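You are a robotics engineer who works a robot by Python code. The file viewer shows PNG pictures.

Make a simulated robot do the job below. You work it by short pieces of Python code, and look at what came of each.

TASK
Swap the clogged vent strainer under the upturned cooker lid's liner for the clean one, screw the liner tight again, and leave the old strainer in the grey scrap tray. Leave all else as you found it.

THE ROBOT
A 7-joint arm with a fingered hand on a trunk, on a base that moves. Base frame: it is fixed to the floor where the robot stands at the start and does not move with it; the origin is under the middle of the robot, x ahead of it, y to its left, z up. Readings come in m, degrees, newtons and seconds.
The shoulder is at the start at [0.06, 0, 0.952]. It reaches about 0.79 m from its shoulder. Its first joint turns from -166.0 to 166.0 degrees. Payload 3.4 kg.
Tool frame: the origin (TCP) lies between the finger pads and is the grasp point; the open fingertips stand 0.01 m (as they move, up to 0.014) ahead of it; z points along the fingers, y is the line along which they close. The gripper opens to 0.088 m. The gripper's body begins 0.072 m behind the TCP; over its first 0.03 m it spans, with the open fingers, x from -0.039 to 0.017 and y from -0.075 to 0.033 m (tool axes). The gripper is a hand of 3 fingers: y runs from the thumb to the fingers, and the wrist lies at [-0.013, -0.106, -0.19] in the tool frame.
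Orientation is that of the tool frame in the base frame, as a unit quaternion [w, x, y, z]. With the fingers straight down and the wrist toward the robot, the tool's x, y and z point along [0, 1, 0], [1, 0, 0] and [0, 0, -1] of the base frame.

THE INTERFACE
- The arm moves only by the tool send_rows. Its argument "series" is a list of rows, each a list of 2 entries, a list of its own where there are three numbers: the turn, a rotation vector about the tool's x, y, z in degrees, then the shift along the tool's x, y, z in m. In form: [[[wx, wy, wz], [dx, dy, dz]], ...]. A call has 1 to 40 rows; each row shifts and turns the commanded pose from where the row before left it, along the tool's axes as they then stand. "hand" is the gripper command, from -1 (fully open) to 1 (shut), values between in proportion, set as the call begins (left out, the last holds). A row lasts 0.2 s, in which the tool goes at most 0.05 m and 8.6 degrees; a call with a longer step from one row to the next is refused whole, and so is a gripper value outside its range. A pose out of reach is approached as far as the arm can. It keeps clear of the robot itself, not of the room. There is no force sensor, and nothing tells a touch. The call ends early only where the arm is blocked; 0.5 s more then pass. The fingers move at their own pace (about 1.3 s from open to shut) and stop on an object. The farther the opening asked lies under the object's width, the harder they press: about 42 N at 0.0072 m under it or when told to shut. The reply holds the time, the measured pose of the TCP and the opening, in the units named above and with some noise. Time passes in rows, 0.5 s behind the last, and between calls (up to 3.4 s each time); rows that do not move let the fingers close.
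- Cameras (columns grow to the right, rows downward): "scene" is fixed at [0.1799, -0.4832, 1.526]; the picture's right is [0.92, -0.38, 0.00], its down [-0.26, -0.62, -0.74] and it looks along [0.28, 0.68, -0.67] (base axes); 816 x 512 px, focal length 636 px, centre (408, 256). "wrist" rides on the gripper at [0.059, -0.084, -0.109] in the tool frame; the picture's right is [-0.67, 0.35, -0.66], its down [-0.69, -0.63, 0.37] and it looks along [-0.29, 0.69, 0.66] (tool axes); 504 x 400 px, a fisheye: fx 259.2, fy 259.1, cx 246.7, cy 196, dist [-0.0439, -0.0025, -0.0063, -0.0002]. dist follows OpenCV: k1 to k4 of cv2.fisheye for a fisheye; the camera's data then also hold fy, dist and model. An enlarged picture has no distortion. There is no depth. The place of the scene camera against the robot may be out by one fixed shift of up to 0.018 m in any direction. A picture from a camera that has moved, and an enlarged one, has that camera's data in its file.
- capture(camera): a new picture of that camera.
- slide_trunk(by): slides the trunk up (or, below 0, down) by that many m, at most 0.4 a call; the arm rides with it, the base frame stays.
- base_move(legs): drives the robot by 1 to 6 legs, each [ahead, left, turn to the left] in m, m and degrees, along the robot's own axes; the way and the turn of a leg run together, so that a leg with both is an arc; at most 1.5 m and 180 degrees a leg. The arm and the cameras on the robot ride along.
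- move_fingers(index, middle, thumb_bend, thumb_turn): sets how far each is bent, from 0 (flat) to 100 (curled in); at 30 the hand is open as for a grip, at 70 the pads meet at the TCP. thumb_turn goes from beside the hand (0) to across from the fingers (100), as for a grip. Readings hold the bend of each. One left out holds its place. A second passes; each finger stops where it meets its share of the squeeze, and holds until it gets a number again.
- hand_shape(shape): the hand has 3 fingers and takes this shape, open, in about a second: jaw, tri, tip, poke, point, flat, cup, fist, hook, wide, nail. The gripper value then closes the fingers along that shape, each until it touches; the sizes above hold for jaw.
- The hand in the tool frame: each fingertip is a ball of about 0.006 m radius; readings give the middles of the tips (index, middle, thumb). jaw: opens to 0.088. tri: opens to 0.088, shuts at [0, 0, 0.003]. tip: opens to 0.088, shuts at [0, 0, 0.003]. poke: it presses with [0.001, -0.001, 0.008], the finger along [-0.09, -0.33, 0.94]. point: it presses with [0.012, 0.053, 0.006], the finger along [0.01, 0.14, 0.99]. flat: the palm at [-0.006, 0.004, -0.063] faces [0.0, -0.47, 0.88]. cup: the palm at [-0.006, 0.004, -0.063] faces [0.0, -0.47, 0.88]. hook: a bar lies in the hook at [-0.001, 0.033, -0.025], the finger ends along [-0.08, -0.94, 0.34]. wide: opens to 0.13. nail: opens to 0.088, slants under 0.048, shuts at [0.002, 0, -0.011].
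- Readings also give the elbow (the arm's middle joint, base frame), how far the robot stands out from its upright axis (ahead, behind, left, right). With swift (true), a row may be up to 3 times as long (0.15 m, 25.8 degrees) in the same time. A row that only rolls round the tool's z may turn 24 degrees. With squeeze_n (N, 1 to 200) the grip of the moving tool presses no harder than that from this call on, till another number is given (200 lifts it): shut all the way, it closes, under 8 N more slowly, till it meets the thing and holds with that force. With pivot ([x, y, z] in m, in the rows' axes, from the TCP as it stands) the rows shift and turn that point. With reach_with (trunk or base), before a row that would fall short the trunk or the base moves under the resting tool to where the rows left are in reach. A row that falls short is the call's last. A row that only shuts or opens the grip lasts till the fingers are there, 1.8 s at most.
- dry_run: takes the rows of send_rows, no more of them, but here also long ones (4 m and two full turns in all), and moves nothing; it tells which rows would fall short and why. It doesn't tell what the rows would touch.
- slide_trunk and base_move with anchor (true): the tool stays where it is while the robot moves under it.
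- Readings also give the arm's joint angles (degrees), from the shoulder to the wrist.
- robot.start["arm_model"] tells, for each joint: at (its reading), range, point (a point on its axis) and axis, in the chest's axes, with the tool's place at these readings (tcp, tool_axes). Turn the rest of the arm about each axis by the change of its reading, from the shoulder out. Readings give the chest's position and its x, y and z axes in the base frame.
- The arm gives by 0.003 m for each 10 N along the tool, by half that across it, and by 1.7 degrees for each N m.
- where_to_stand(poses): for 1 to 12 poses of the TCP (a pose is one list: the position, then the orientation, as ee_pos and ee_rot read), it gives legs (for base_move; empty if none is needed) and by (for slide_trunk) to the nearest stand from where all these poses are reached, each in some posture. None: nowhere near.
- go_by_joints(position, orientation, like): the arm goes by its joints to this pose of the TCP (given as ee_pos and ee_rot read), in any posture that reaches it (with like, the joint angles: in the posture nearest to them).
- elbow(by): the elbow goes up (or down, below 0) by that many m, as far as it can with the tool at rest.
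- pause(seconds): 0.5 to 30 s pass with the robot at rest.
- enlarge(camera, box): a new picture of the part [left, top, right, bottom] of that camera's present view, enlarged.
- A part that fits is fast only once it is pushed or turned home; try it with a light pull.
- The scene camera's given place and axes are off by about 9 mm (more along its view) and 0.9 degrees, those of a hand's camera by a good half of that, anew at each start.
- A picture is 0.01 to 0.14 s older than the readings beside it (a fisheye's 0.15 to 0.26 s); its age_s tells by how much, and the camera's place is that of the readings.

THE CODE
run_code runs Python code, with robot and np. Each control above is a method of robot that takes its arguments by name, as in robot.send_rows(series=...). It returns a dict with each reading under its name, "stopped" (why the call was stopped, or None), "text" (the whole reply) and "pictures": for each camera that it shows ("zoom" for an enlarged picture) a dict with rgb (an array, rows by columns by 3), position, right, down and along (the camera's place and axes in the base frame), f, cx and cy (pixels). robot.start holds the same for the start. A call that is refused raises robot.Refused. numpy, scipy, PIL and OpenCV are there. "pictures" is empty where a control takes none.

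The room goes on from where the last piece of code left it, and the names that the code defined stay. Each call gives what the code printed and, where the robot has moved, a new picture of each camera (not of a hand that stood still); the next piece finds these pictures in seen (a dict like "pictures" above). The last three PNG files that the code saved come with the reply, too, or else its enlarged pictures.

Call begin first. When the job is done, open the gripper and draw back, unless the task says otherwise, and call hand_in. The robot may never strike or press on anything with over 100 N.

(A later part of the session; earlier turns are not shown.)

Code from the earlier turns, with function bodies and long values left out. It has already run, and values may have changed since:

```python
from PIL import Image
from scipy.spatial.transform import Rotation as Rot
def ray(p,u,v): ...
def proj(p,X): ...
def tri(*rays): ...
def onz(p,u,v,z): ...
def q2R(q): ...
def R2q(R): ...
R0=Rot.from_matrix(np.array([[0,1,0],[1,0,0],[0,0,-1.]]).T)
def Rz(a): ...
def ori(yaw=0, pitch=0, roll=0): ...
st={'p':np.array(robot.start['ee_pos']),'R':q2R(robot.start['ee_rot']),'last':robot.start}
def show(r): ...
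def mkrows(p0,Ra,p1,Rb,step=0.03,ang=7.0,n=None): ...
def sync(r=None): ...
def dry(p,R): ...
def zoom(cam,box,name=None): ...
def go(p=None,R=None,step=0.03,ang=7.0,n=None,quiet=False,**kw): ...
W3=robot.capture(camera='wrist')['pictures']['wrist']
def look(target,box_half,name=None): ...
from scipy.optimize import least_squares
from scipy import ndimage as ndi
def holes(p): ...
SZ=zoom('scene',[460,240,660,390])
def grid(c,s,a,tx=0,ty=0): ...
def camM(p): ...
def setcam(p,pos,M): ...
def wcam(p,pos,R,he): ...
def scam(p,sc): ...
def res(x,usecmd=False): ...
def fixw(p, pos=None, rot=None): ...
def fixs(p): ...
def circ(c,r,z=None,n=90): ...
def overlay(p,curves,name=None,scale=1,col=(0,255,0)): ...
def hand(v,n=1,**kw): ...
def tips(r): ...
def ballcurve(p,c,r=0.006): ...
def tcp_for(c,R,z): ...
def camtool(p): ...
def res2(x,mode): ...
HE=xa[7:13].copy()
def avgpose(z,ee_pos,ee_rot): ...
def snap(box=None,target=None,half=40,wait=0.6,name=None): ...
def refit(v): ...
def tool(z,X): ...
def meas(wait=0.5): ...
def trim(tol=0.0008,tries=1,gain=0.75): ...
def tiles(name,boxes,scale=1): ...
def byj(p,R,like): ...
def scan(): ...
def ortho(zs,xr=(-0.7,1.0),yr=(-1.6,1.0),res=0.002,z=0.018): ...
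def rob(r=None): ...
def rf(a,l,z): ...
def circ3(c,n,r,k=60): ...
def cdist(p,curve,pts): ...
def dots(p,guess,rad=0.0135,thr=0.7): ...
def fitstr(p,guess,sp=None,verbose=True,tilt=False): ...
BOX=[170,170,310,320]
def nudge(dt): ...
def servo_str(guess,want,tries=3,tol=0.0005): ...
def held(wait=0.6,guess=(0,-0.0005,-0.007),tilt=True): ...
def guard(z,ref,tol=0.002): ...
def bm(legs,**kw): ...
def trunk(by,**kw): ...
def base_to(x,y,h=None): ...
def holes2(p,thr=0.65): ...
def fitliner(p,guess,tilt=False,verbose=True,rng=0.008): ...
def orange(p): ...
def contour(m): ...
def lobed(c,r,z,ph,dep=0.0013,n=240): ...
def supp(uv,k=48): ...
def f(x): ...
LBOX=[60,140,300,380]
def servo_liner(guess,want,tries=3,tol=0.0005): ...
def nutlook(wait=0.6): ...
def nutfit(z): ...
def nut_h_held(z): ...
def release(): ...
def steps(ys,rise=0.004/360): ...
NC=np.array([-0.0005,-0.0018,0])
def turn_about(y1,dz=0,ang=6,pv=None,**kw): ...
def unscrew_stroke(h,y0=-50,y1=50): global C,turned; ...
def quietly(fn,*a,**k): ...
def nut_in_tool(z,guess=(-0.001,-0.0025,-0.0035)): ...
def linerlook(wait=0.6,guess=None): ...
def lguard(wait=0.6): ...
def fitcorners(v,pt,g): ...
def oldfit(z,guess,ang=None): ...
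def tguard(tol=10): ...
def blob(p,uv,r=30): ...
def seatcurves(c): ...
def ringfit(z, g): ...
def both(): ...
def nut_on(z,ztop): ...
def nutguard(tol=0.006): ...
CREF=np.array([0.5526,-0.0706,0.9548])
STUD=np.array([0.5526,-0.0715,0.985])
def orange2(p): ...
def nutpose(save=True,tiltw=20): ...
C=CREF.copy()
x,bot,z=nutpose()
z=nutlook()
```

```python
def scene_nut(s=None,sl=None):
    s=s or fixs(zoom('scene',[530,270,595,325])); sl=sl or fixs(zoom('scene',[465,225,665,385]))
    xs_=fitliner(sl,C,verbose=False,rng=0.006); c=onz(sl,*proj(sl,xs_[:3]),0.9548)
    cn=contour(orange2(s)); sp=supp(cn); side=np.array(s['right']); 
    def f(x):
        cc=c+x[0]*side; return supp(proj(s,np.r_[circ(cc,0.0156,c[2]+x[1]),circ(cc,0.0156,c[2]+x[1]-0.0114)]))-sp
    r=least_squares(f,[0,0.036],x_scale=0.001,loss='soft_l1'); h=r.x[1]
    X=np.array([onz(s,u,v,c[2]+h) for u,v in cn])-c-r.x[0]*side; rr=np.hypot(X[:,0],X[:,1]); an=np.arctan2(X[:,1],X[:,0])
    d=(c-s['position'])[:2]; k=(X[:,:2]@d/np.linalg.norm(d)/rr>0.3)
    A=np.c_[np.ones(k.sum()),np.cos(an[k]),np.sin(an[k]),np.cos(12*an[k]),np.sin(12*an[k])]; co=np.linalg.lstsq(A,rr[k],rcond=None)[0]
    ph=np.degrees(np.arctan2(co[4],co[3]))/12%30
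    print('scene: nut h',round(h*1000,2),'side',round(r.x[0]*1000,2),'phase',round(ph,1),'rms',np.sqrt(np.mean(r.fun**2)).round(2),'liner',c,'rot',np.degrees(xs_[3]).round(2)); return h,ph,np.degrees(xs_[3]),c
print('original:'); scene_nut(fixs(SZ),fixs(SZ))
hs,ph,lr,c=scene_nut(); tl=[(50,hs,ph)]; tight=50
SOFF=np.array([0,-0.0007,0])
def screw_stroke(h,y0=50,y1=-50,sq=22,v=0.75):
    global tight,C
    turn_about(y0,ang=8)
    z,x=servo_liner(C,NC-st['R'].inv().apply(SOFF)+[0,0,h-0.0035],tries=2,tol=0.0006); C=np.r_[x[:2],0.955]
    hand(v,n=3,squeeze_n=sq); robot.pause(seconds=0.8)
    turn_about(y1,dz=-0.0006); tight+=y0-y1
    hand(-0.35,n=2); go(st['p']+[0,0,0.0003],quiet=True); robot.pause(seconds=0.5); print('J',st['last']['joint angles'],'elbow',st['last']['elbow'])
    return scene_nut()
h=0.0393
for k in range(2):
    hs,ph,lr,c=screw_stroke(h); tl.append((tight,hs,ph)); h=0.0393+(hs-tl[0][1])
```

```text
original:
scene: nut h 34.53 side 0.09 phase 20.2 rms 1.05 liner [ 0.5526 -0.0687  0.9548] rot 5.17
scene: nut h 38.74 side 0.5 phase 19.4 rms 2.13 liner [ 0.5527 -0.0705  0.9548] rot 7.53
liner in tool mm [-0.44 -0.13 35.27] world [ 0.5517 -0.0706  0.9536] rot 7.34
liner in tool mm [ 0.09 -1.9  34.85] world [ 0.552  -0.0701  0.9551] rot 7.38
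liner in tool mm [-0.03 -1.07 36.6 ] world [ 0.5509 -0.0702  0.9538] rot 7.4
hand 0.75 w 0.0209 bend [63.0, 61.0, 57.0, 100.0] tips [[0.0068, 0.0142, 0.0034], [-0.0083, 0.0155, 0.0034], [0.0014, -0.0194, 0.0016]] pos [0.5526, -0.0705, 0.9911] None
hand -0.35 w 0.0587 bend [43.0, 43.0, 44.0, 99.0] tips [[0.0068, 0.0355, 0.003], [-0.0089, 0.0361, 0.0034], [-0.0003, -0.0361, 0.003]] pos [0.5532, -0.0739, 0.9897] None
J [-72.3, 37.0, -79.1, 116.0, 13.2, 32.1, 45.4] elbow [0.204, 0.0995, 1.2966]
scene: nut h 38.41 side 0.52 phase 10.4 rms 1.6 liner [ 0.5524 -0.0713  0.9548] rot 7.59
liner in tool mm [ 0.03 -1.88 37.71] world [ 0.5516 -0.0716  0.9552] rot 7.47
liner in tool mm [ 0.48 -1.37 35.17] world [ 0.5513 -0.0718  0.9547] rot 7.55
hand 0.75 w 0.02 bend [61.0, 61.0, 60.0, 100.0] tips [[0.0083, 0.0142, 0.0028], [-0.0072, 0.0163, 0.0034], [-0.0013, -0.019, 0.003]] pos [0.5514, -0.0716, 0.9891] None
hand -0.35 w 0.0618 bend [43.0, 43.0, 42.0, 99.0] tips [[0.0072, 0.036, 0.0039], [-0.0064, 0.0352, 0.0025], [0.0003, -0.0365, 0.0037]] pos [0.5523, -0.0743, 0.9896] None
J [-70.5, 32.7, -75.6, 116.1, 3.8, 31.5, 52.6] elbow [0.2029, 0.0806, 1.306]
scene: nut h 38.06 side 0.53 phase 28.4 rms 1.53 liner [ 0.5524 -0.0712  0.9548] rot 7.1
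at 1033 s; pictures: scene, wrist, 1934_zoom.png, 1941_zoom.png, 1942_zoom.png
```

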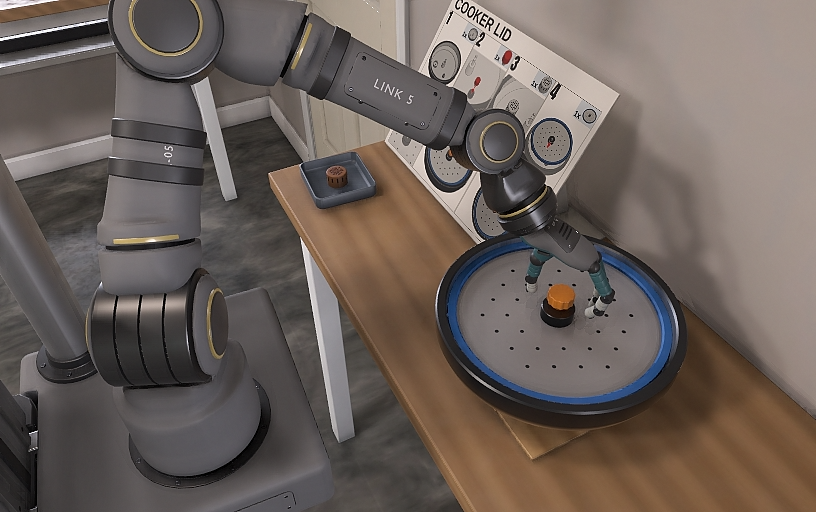

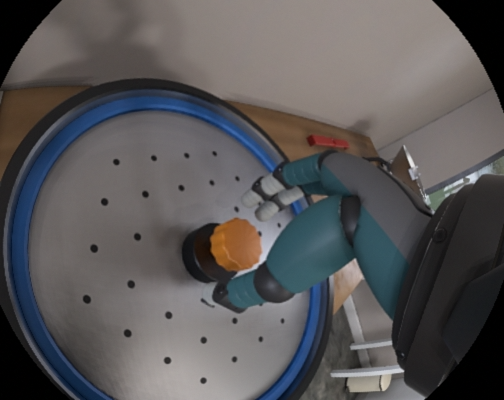

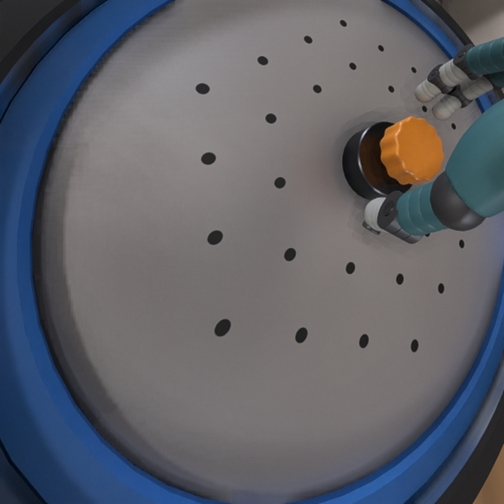

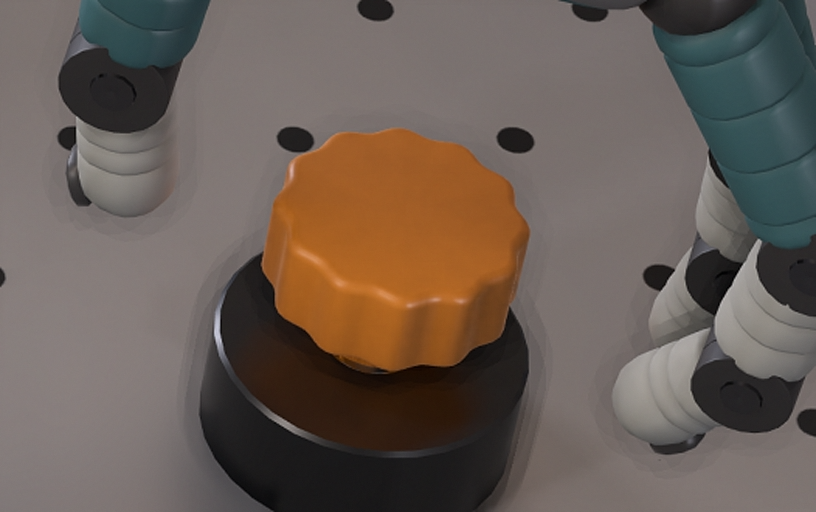

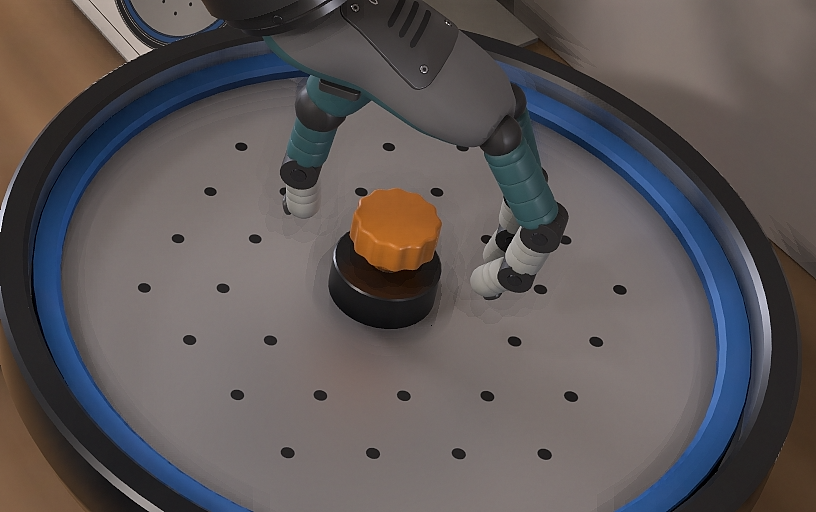

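```python
def run_strokes(n):
    global h
    for k in range(n):
        hp=tl[-1][1]
        hs,ph,lr,c=quietly(screw_stroke,h); tl.append((tight,hs,ph)); h=0.0393+(hs-tl[0][1])
        if hp-hs<0.00022 or abs(lr-7)>3: print('CHANGE'); break
    print(tight,st['last']['joint angles'])
run_strokes(5)
```

```text
scene: nut h 37.76 side 0.46 phase 16.7 rms 1.42 liner [ 0.5517 -0.0702  0.9548] rot 7.29
scene: nut h 37.37 side 0.47 phase 12.0 rms 1.36 liner [ 0.5518 -0.0713  0.9548] rot 7.28
scene: nut h 37.03 side 0.51 phase 4.9 rms 1.48 liner [ 0.5518 -0.0714  0.9548] rot 7.31
scene: nut h 36.73 side 0.47 phase 22.0 rms 1.55 liner [ 0.5518 -0.0714  0.9548] rot 7.3
scene: nut h 36.35 side 0.46 phase 10.5 rms 1.38 liner [ 0.5518 -0.0711  0.9548] rot 7.3
750 [-57.7, 19.9, -57.3, 116.4, -25.2, 33.2, 75.4]
at 1105 s; pictures: scene, wrist, 2023_zoom.png, 2030_zoom.png, 2031_zoom.png
```

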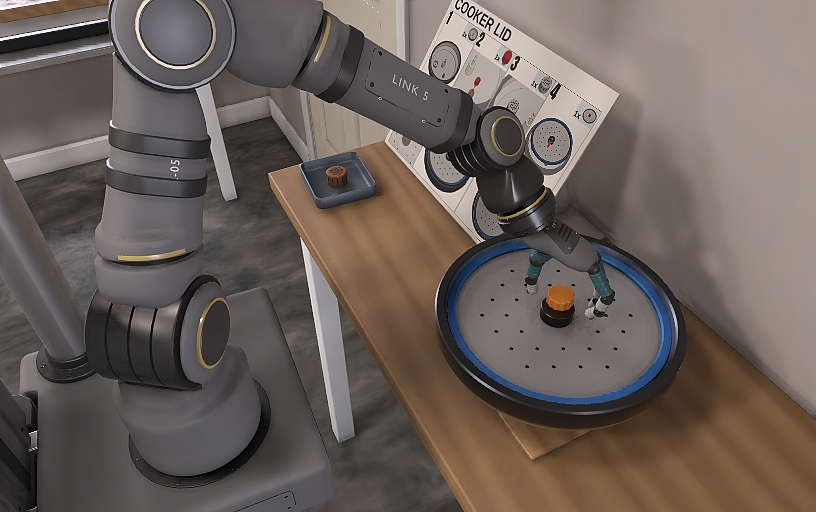

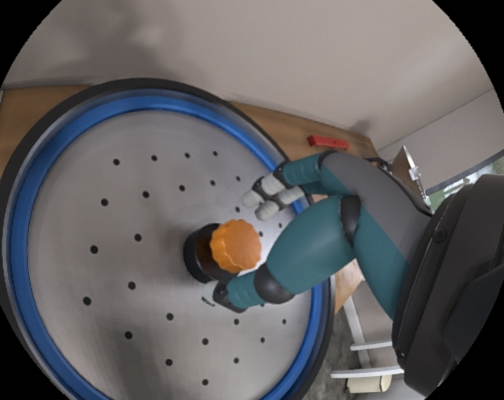

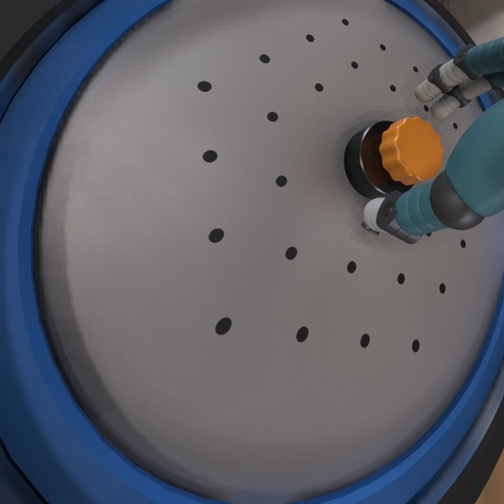

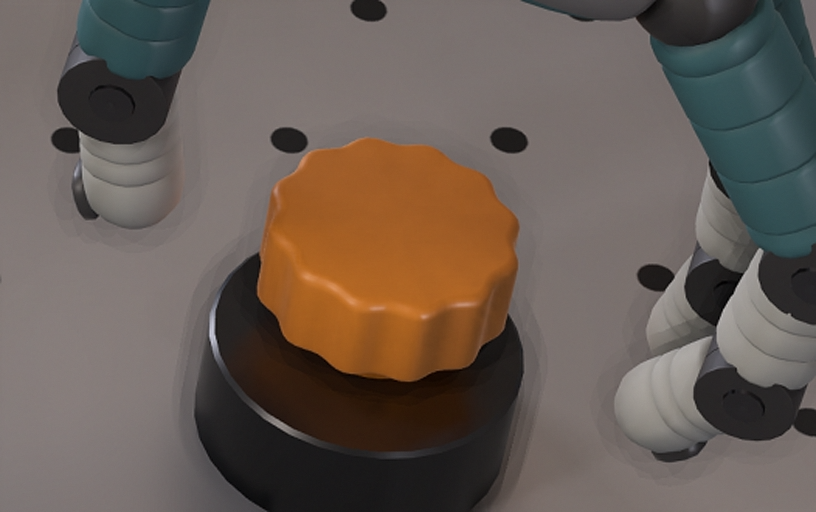

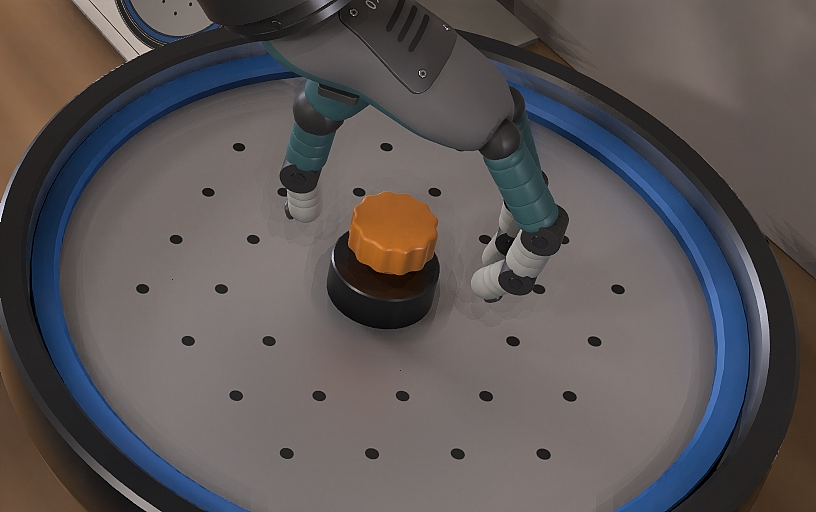

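```python
if tl[-2][1]-tl[-1][1]>0.00022: run_strokes(5)
print([(a,round(b*1000,2),round(c,1)) for a,b,c in tl])
```

```text
scene: nut h 36.04 side 0.48 phase 4.7 rms 1.4 liner [ 0.5518 -0.0714  0.9548] rot 7.32
scene: nut h 35.67 side 0.46 phase 22.0 rms 1.57 liner [ 0.5518 -0.0714  0.9548] rot 7.34
scene: nut h 35.32 side 0.46 phase 11.7 rms 1.34 liner [ 0.5518 -0.0714  0.9548] rot 7.33
scene: nut h 34.99 side 0.51 phase 3.1 rms 1.42 liner [ 0.5518 -0.0714  0.9548] rot 7.38
scene: nut h 34.69 side 0.44 phase 25.5 rms 1.46 liner [ 0.5518 -0.0714  0.9548] rot 7.3
1250 [-49.9, 16.2, -47.8, 116.8, -32.7, 35.0, 80.8]
[(50, np.float64(38.74), np.float64(19.4)), (150, np.float64(38.41), np.float64(10.4)), (250, np.float64(38.06), np.float64(28.4)), (350, np.float64(37.76), np.float64(16.7)), (450, np.float64(37.37), np.float64(12.0)), (550, np.float64(37.03), np.float64(4.9)), (650, np.float64(36.73), np.float64(22.0)), (750, np.float64(36.35), np.float64(10.5)), (850, np.float64(36.04), np.float64(4.7)), (950, np.float64(35.67), np.float64(22.0)), (1050, np.float64(35.32), np.float64(11.7)), (1150, np.float64(34.99), np.float64(3.1)), (1250, np.float64(34.69), np.float64(25.5))]
at 1176 s; pictures: scene, wrist, 2112_zoom.png, 2119_zoom.png, 2120_zoom.png
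```

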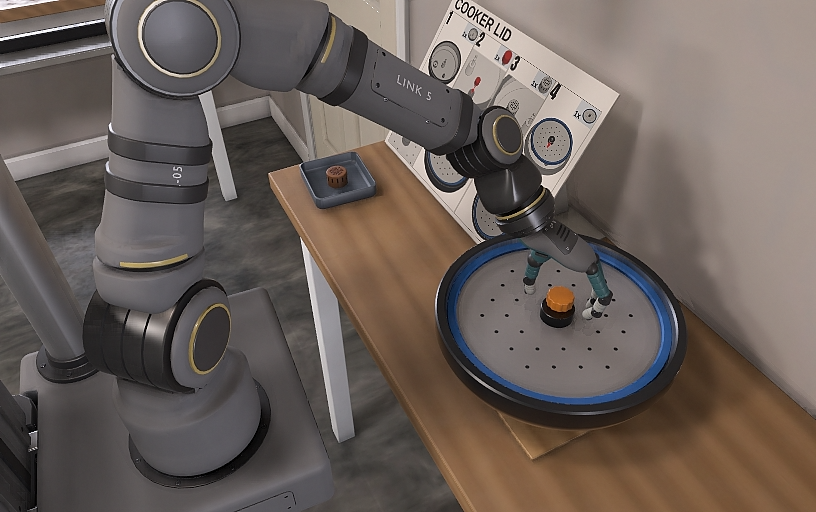

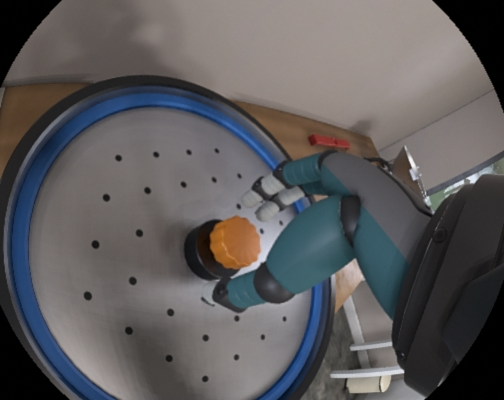

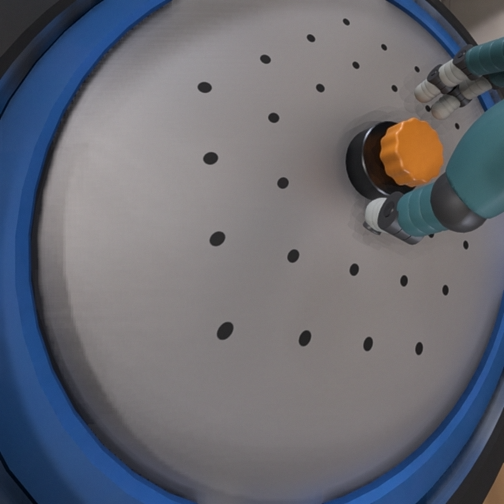

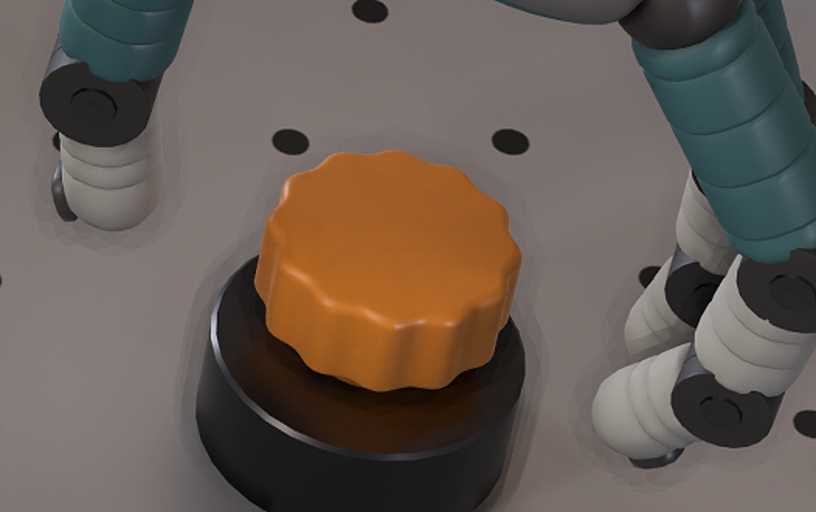

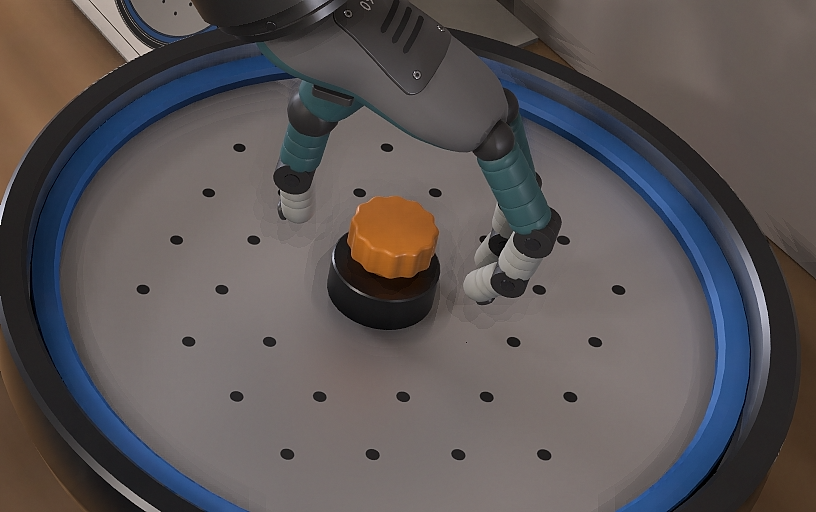

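```python
run_strokes(1)
def phase_in_grip(z,zl):
    xl=fitliner(zl,C,verbose=False,rng=0.006); c=xl[:3]+SOFF
    cn=contour(orange2(z)); hh=h
    # lower-left outline belongs to the knurl's bottom edge
    X=np.array([onz(z,u,v,c[2]+hh-0.0114) for u,v in cn])-c; rr=np.hypot(X[:,0],X[:,1]); an=np.arctan2(X[:,1],X[:,0])
    k=(cn[:,0]<215)&(cn[:,1]<258)&(cn[:,1]>172)
    A=np.c_[np.ones(k.sum()),an[k]*0+np.unwrap(an[k])-np.unwrap(an[k]).mean(),np.cos(12*an[k]),np.sin(12*an[k])]; co=np.linalg.lstsq(A,rr[k],rcond=None)[0]
    return np.degrees(np.arctan2(co[3],co[2]))/12%30,xl
def step_stroke(ys,sq=22,v=0.75,maxrot=4):
    global C
    turn_about(ys[0],ang=8)
    z,x=quietly(servo_liner,C,NC-st['R'].inv().apply(SOFF)+[0,0,h-0.0035],tries=2,tol=0.0006); C=np.r_[x[:2],0.955]; rot0=np.degrees(x[3])
    hand(v,n=3,squeeze_n=sq); robot.pause(seconds=0.8); ims=[]; tot=0; prev=None
    for y in ys:
        if y!=ys[0]: turn_about(y,dz=-0.00004,ang=3.4)
        z=snap(BOX); zl=wcam(zoom('wrist',LBOX),z['tp'],z['tR'],HE); ph,xl=phase_in_grip(z,zl)
        if prev is not None: tot+=(ph-prev+20)%30-20
        prev=ph; yaw=(z['tR']*R0.inv()).as_euler('ZYX',degrees=True)[0]
        print('cmd',y,'yaw',round(yaw,1),'nut turned',round(tot,1),'phase',round(ph,1),'liner rot',np.degrees(xl[3]).round(1),xl[:3],'w',z['r']['gripper_width'])
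        ims.append(z['rgb'][120:330,150:360])
        if abs(np.degrees(xl[3])-rot0)>maxrot: print('lid turns'); break
        if (ys[0]-y)+tot>25: print('slips'); break
    while len(ims)%6: ims.append(ims[0]*0)
    Image.fromarray(np.vstack([np.hstack(ims[i:i+6]) for i in range(0,len(ims),6)])).save('a.png')
step_stroke(list(range(50,-51,-10)))
```

```text
scene: nut h 34.34 side 0.47 phase 15.6 rms 1.43 liner [ 0.5518 -0.0714  0.9548] rot 7.35
1350 [-51.4, 17.4, -49.8, 116.4, -30.7, 34.3, 79.5]
liner in tool mm [ 0.42 -1.5  31.62] world [ 0.551  -0.0713  0.9552] rot 7.3
hand 0.75 w 0.0204 bend [62.0, 61.0, 59.0, 100.0] tips [[0.0078, 0.0155, 0.0024], [-0.0079, 0.0157, 0.003], [-0.0005, -0.0191, 0.0018]] pos [0.5515, -0.0708, 0.9864] None
cmd 50 yaw 50.2 nut turned 0 phase 15.6 liner rot 7.3 [ 0.551  -0.0712  0.9552] w 0.0199
cmd 40 yaw 40.4 nut turned -9.7 phase 5.8 liner rot 7.2 [ 0.5512 -0.0712  0.9555] w 0.0199
cmd 30 yaw 30.4 nut turned -17.7 phase 27.9 liner rot 7.0 [ 0.552  -0.0712  0.9551] w 0.0193
cmd 20 yaw 20.5 nut turned -27.7 phase 17.9 liner rot 7.2 [ 0.5522 -0.0715  0.9552] w 0.0192
cmd 10 yaw 10.3 nut turned -38.9 phase 6.7 liner rot 7.1 [ 0.5515 -0.0712  0.9551] w 0.0189
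cmd 0 yaw 0.2 nut turned -49.6 phase 25.9 liner rot 7.0 [ 0.5521 -0.0713  0.955 ] w 0.0193
cmd -10 yaw -9.6 nut turned -59.8 phase 15.8 liner rot 7.0 [ 0.5518 -0.0712  0.9553] w 0.0188
cmd -20 yaw -19.5 nut turned -67.4 phase 8.2 liner rot 7.1 [ 0.5527 -0.0708  0.9552] w 0.0185
cmd -30 yaw -29.5 nut turned -78.0 phase 27.5 liner rot 7.0 [ 0.5518 -0.0717  0.9554] w 0.0194
cmd -40 yaw -39.6 nut turned -88.3 phase 17.3 liner rot 6.9 [ 0.5517 -0.072   0.9553] w 0.0189
cmd -50 yaw -49.6 nut turned -96.7 phase 8.8 liner rot 6.8 [ 0.5519 -0.0714  0.9551] w 0.019
at 1215 s; pictures: scene, wrist, a.png
```

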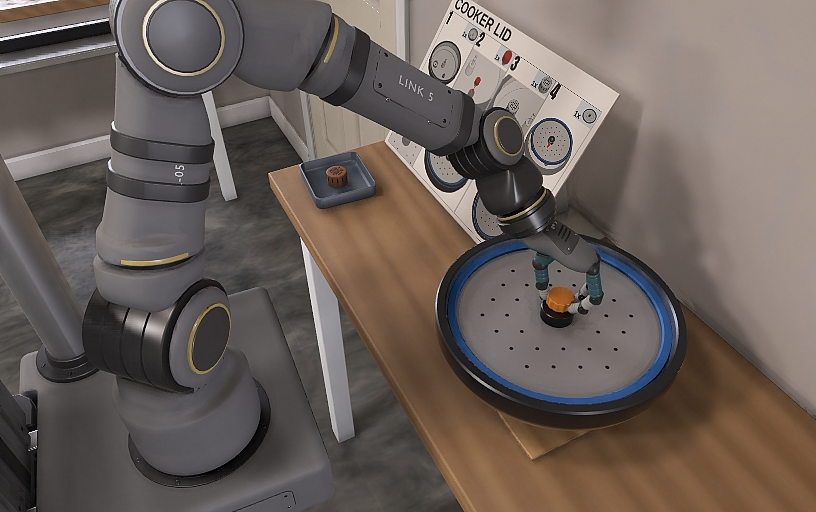

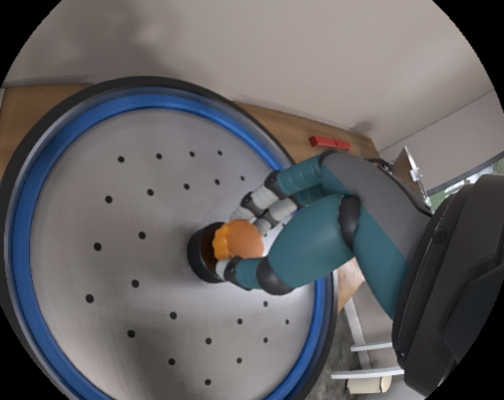

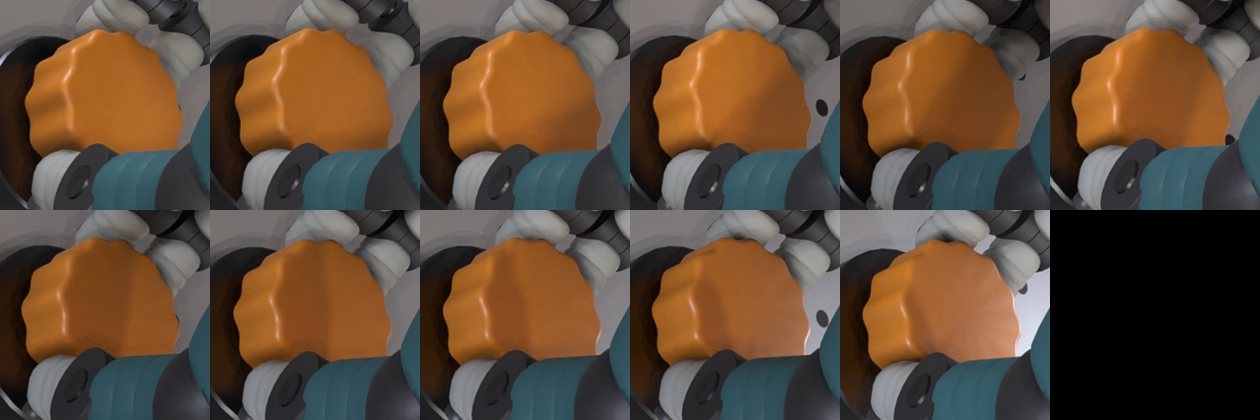

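```python
hand(-0.35,n=2); robot.pause(seconds=0.5); hs,ph,lr,c=scene_nut(); h=0.0393+(hs-tl[0][1])
step_stroke(list(range(40,-41,-8)))
```

```text
hand -0.35 w 0.0614 bend [43.0, 43.0, 41.0, 99.0] tips [[0.0082, 0.0348, 0.0038], [-0.0075, 0.0348, 0.0019], [0.0002, -0.0352, 0.0032]] pos [0.5522, -0.0728, 0.9865] None
scene: nut h 34.03 side 0.48 phase 8.2 rms 1.3 liner [ 0.5521 -0.0714  0.9548] rot 6.83
liner in tool mm [ 0.51 -1.51 31.42] world [ 0.5514 -0.0719  0.9555] rot 6.75
hand 0.75 w 0.0214 bend [63.0, 62.0, 56.0, 100.0] tips [[0.0072, 0.0148, 0.0029], [-0.0088, 0.0145, 0.0029], [-0.0007, -0.0211, 0.0019]] pos [0.5524, -0.0697, 0.9862] None
cmd 40 yaw 40.0 nut turned 0 phase 8.3 liner rot 6.8 [ 0.551  -0.0714  0.9548] w 0.0174
cmd 32 yaw 32.6 nut turned -3.2 phase 5.1 liner rot 6.6 [ 0.5516 -0.0715  0.9551] w 0.0179
cmd 24 yaw 24.5 nut turned -12.7 phase 25.7 liner rot 6.3 [ 0.5516 -0.071   0.9555] w 0.0174
cmd 16 yaw 16.7 nut turned -21.4 phase 17.0 liner rot 6.2 [ 0.5524 -0.0715  0.9553] w 0.0183
cmd 8 yaw 8.5 nut turned -26.7 phase 11.7 liner rot 6.1 [ 0.5524 -0.072   0.9552] w 0.0182
cmd 0 yaw 0.5 nut turned -34.1 phase 4.2 liner rot 6.1 [ 0.5523 -0.0719  0.9553] w 0.0182
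cmd -8 yaw -7.3 nut turned -42.2 phase 26.1 liner rot 6.2 [ 0.5524 -0.0713  0.9557] w 0.0183
cmd -16 yaw -15.2 nut turned -49.0 phase 19.3 liner rot 6.1 [ 0.552  -0.0709  0.955 ] w 0.0182
cmd -24 yaw -23.5 nut turned -55.3 phase 13.0 liner rot 6.1 [ 0.5517 -0.0711  0.9552] w 0.0179
cmd -32 yaw -31.2 nut turned -61.1 phase 7.2 liner rot 6.1 [ 0.5514 -0.0715  0.9549] w 0.0175
cmd -40 yaw -39.1 nut turned -68.5 phase 29.8 liner rot 6.1 [ 0.5517 -0.0714  0.9549] w 0.0175
at 1241 s; pictures: scene, wrist, a.png
```

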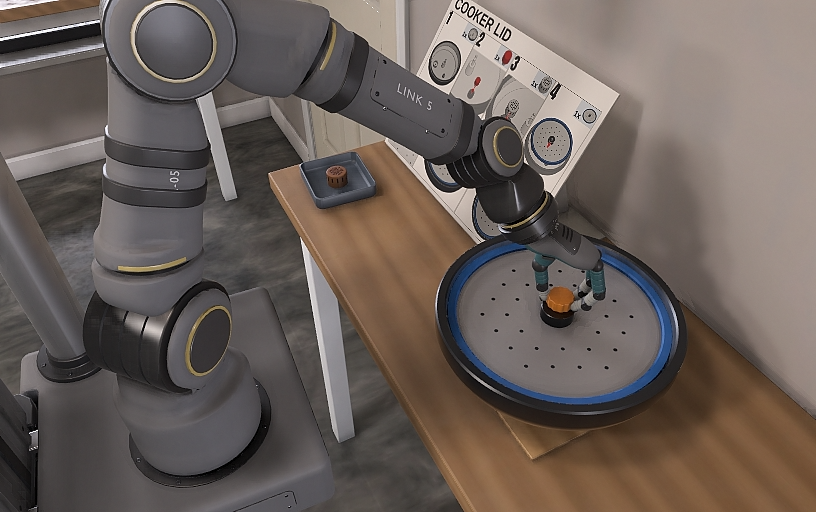

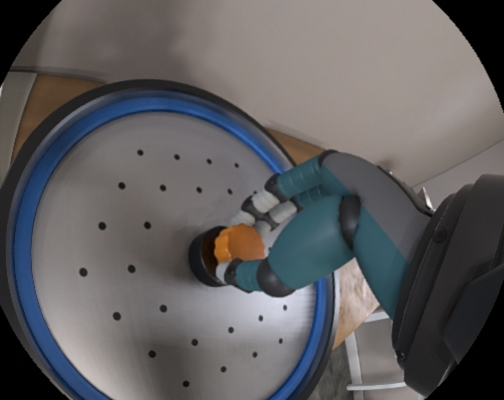

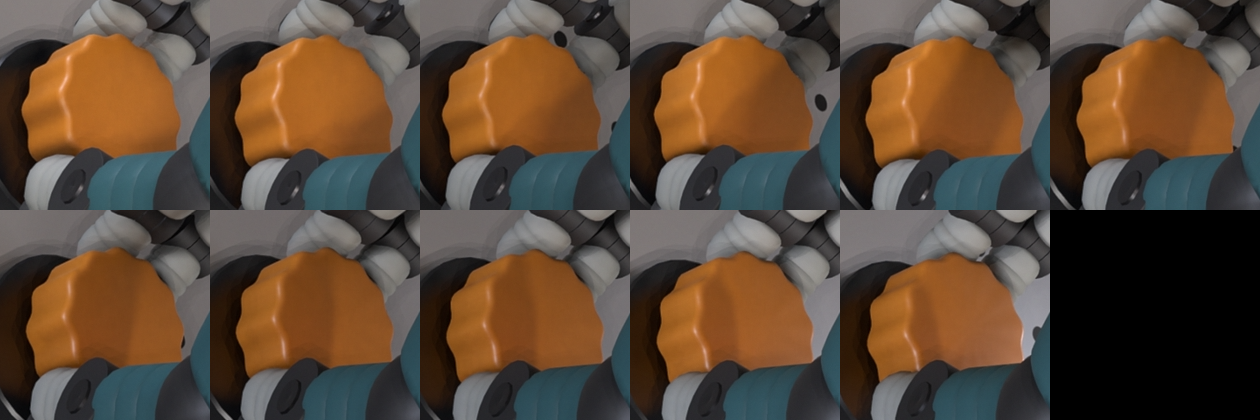

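```python
hand(-0.35,n=2); turn_about(-50); robot.pause(seconds=0.5); hs,ph,lr,c=scene_nut(); h=0.0393+(hs-tl[0][1])
z=nutlook(); 
step_stroke(list(range(30,-27,-7)),sq=25)
```

```text
hand -0.35 w 0.0573 bend [43.0, 43.0, 45.0, 99.0] tips [[0.007, 0.0355, 0.0032], [-0.0083, 0.0364, 0.0035], [0.0003, -0.0368, 0.0022]] pos [0.5536, -0.0748, 0.9873] None
scene: nut h 33.95 side 0.46 phase 1.9 rms 1.41 liner [ 0.5522 -0.0714  0.9548] rot 6.25
t 1244.5 yaw [-49.7   0.1   0.3] w 0.0573 [43.0, 43.0, 45.0, 99.0] liner in tool [ 1.  -3.4 31.1] world [ 0.5514 -0.0721  0.9548] rot,tilt [ 6.2  0.1 -0.1]
liner in tool mm [ 0.22 -1.1  31.41] world [ 0.5511 -0.0716  0.9545] rot 6.13
hand 0.75 w 0.0195 bend [62.0, 61.0, 58.0, 100.0] tips [[0.0087, 0.0146, 0.0027], [-0.0072, 0.0172, 0.0032], [0.0002, -0.019, 0.0025]] pos [0.5521, -0.0722, 0.9862] None
cmd 30 yaw 30.1 nut turned 0 phase 1.2 liner rot 6.2 [ 0.551  -0.0717  0.9544] w 0.0195
cmd 23 yaw 23.3 nut turned -0.8 phase 0.3 liner rot 5.9 [ 0.5519 -0.0715  0.9553] w 0.0185
cmd 16 yaw 16.7 nut turned -2.1 phase 29.0 liner rot 5.7 [ 0.5531 -0.0719  0.9545] w 0.0182
cmd 9 yaw 9.7 nut turned -11.6 phase 19.6 liner rot 5.6 [ 0.5528 -0.0721  0.9551] w 0.0178
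cmd 2 yaw 3.0 nut turned -18.8 phase 12.3 liner rot 5.4 [ 0.5525 -0.0721  0.9546] w 0.0181
cmd -5 yaw -4.0 nut turned -24.8 phase 6.4 liner rot 5.4 [ 0.5523 -0.0724  0.9556] w 0.0182
cmd -12 yaw -11.1 nut turned -31.6 phase 29.5 liner rot 5.4 [ 0.5525 -0.0715  0.955 ] w 0.018
cmd -19 yaw -18.2 nut turned -33.1 phase 28.1 liner rot 5.3 [ 0.5521 -0.0714  0.9551] w 0.018
cmd -26 yaw -24.9 nut turned -32.7 phase 28.4 liner rot 5.3 [ 0.5527 -0.0707  0.9554] w 0.0179
at 1266 s; pictures: scene, wrist, a.png
```

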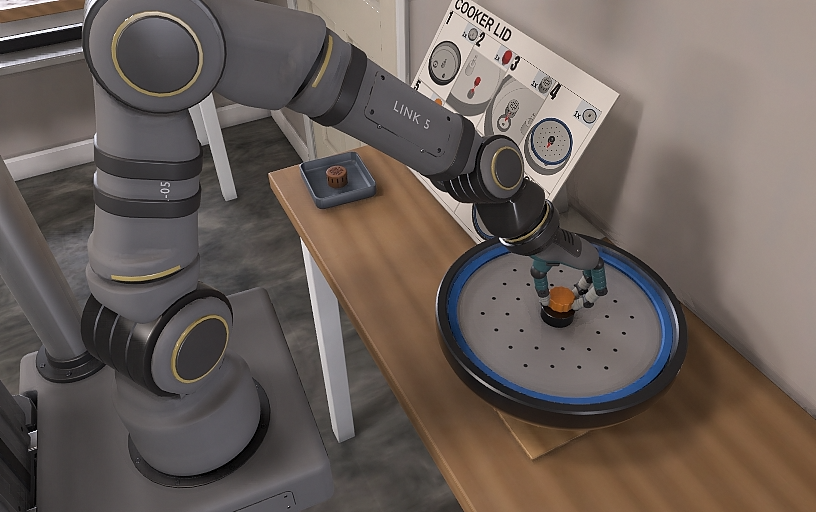

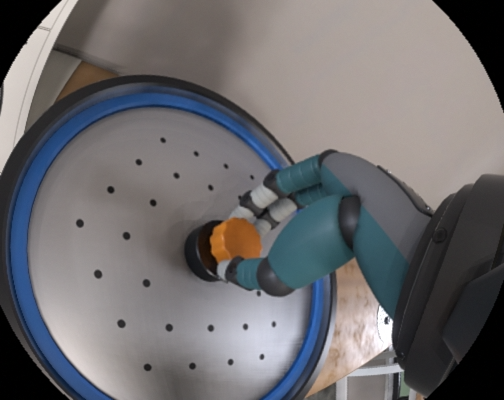

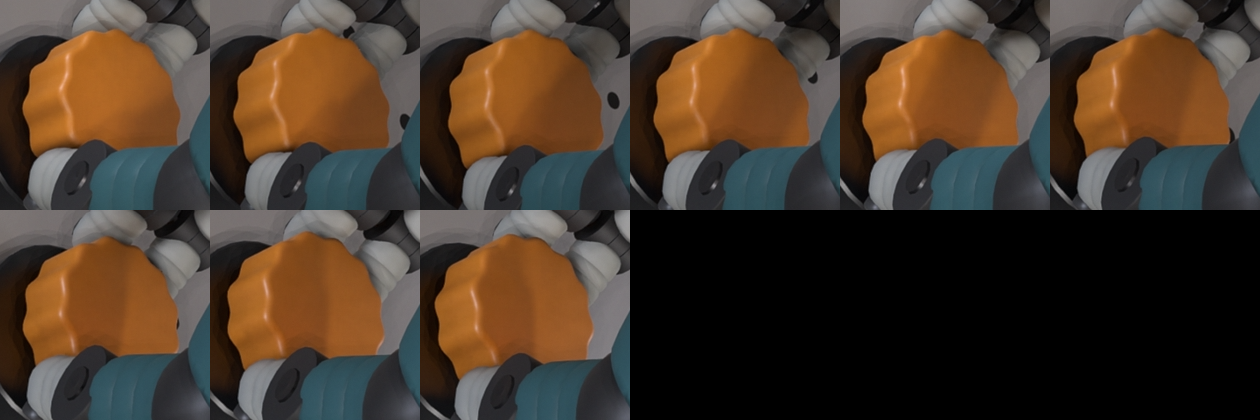

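```python
hand(-0.35,n=2); robot.pause(seconds=0.5)
go(st['p']+[0,0,0.06],step=0.012,quiet=True)
go([0.46,-0.06,1.12],ori(-10),quiet=True)
hand(-1,n=1,squeeze_n=200)
robot.pause(seconds=2)
scene_nut(); print('at the start:'); scene_nut(fixs(SZ),fixs(SZ))
z=snap(target=C,half=100); fitliner(z,C,tilt=True)
go([0.40,-0.36,1.15],ori(-35),quiet=True)
zr=snap([60,60,260,260])
S0=fixs(robot.start['pictures']['scene'])
w=zr['full']; W3c=fixw(W3)
for nme,(u,v) in dict(red0=(82,60),red1=(168,58),disc_fine=(144,91),disc_coarse=(178,141)).items():
    X=onz(W3c,u,v,0.868); print(nme,X,'expected at px',proj(w,X).round(0))
overlay(w,[onz(W3c,u,v,0.868) for u,v in [(82,60),(168,58),(144,91),(178,141)]],'a.png',2);
```

```text
hand -0.35 w 0.0579 bend [43.0, 43.0, 45.0, 99.0] tips [[0.0071, 0.0348, 0.0034], [-0.0078, 0.0365, 0.0024], [0.0004, -0.0363, 0.0019]] pos [0.5532, -0.075, 0.9875] None
hand -1 w 0.0811 bend [31.0, 30.0, 34.0, 97.0] tips [[0.0078, 0.0485, 0.0026], [-0.0063, 0.0494, 0.0029], [-0.0006, -0.0496, 0.0009]] pos [0.4592, -0.0615, 1.1219] None
scene: nut h 33.94 side 0.48 phase 29.6 rms 1.33 liner [ 0.5528 -0.0714  0.9548] rot 5.57
at the start:
scene: nut h 34.53 side 0.09 phase 20.2 rms 1.05 liner [ 0.5526 -0.0687  0.9548] rot 5.17
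liner n 30 c [ 0.5519 -0.0721  0.9556] rot,tilt [5.47 0.02 0.02] rms 0.08
red0 [ 0.7531 -0.4976  0.868 ] expected at px [194. 126.]
red1 [ 0.7804 -0.7504  0.868 ] expected at px [269. 150.]
disc_fine [ 0.6489 -0.6414  0.868 ] expected at px [245. 181.]
disc_coarse [ 0.5084 -0.684   0.868 ] expected at px [264. 240.]
at 1287 s; pictures: scene, wrist, a.png
```

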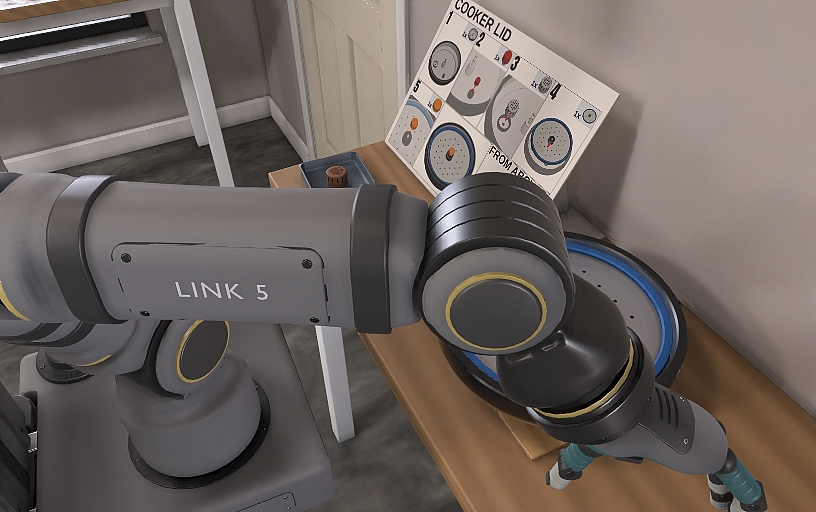

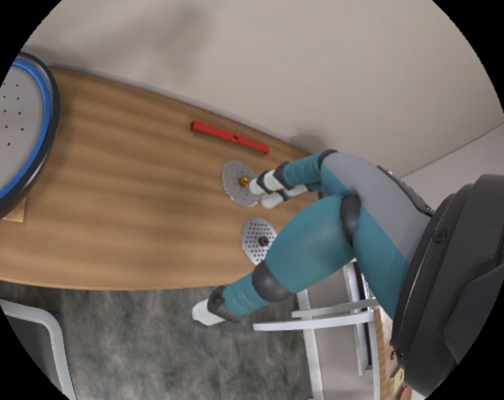

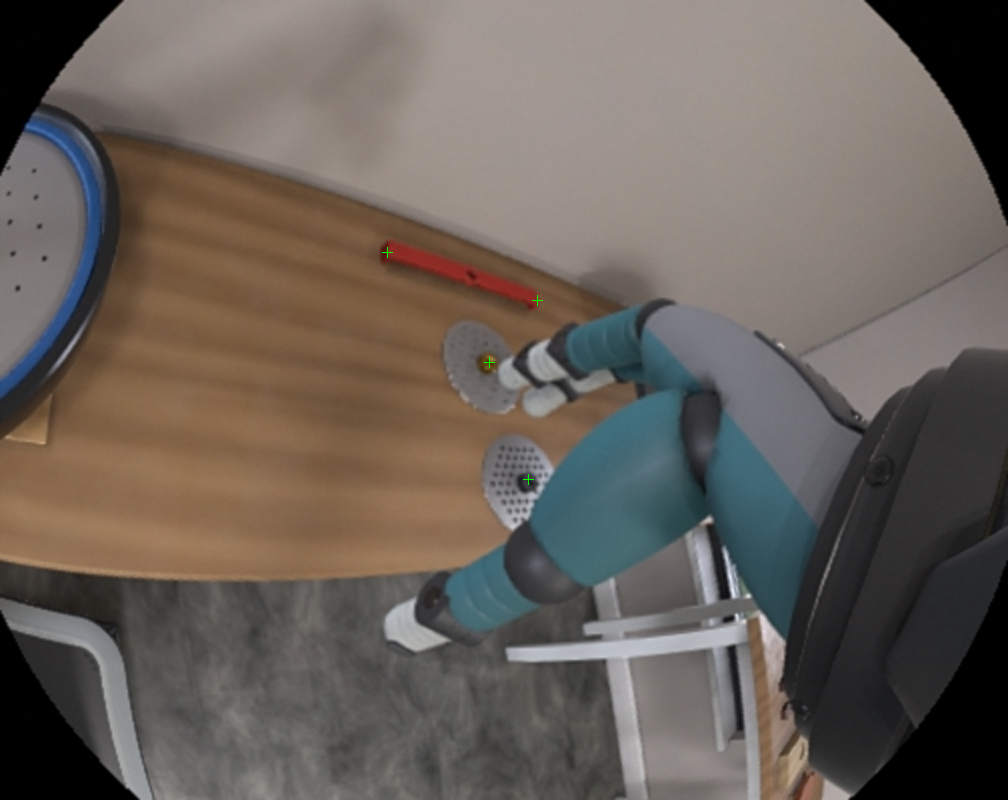

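```python
bm([[-0.2,0,0]])
robot.pause(seconds=2)
zoom('scene',[270,130,710,470],'a.png'); scene_nut(); show(st['last'])
```

```text
base [-0.1349 -0.0562  1.1   ] tcp [0.1972, -0.3718, 1.1517] None
scene: nut h 33.92 side 0.46 phase 29.6 rms 1.25 liner [ 0.5528 -0.0714  0.9548] rot 5.57
t 1290.9 pos [ 0.1972 -0.3718  1.1517] ypr [-34.7   0.1   0.3] w 0.0811 bend [31.0, 30.0, 34.0, 97.0] J [-38.5, -36.2, -69.6, 103.9, -39.8, 54.0, 10.8] stop None
at 1295 s; pictures: scene, wrist, a.png
```

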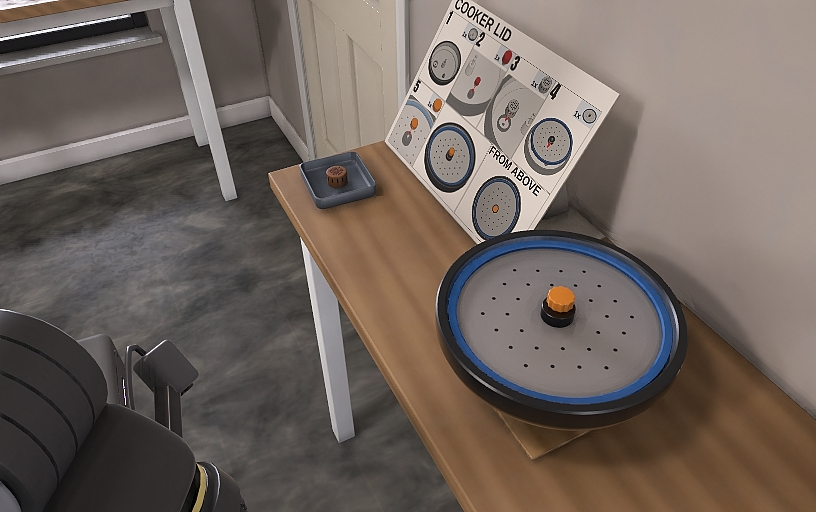

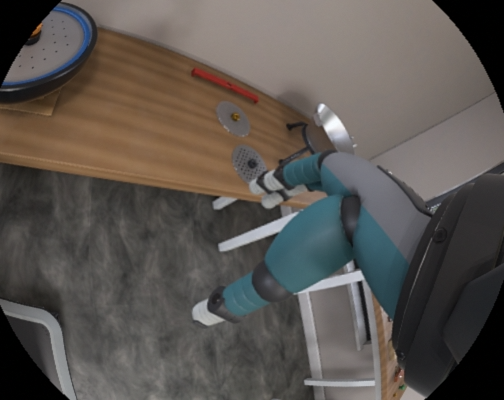

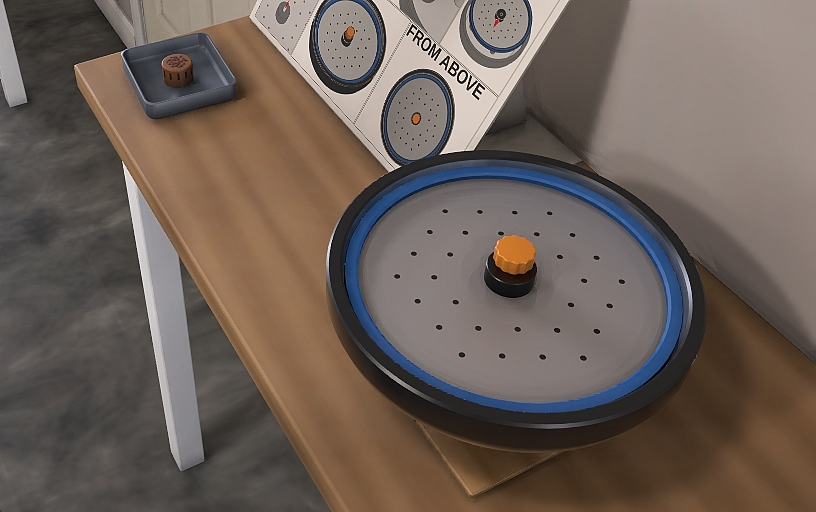

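Request:
hand_in()

```text
Handed in.
```

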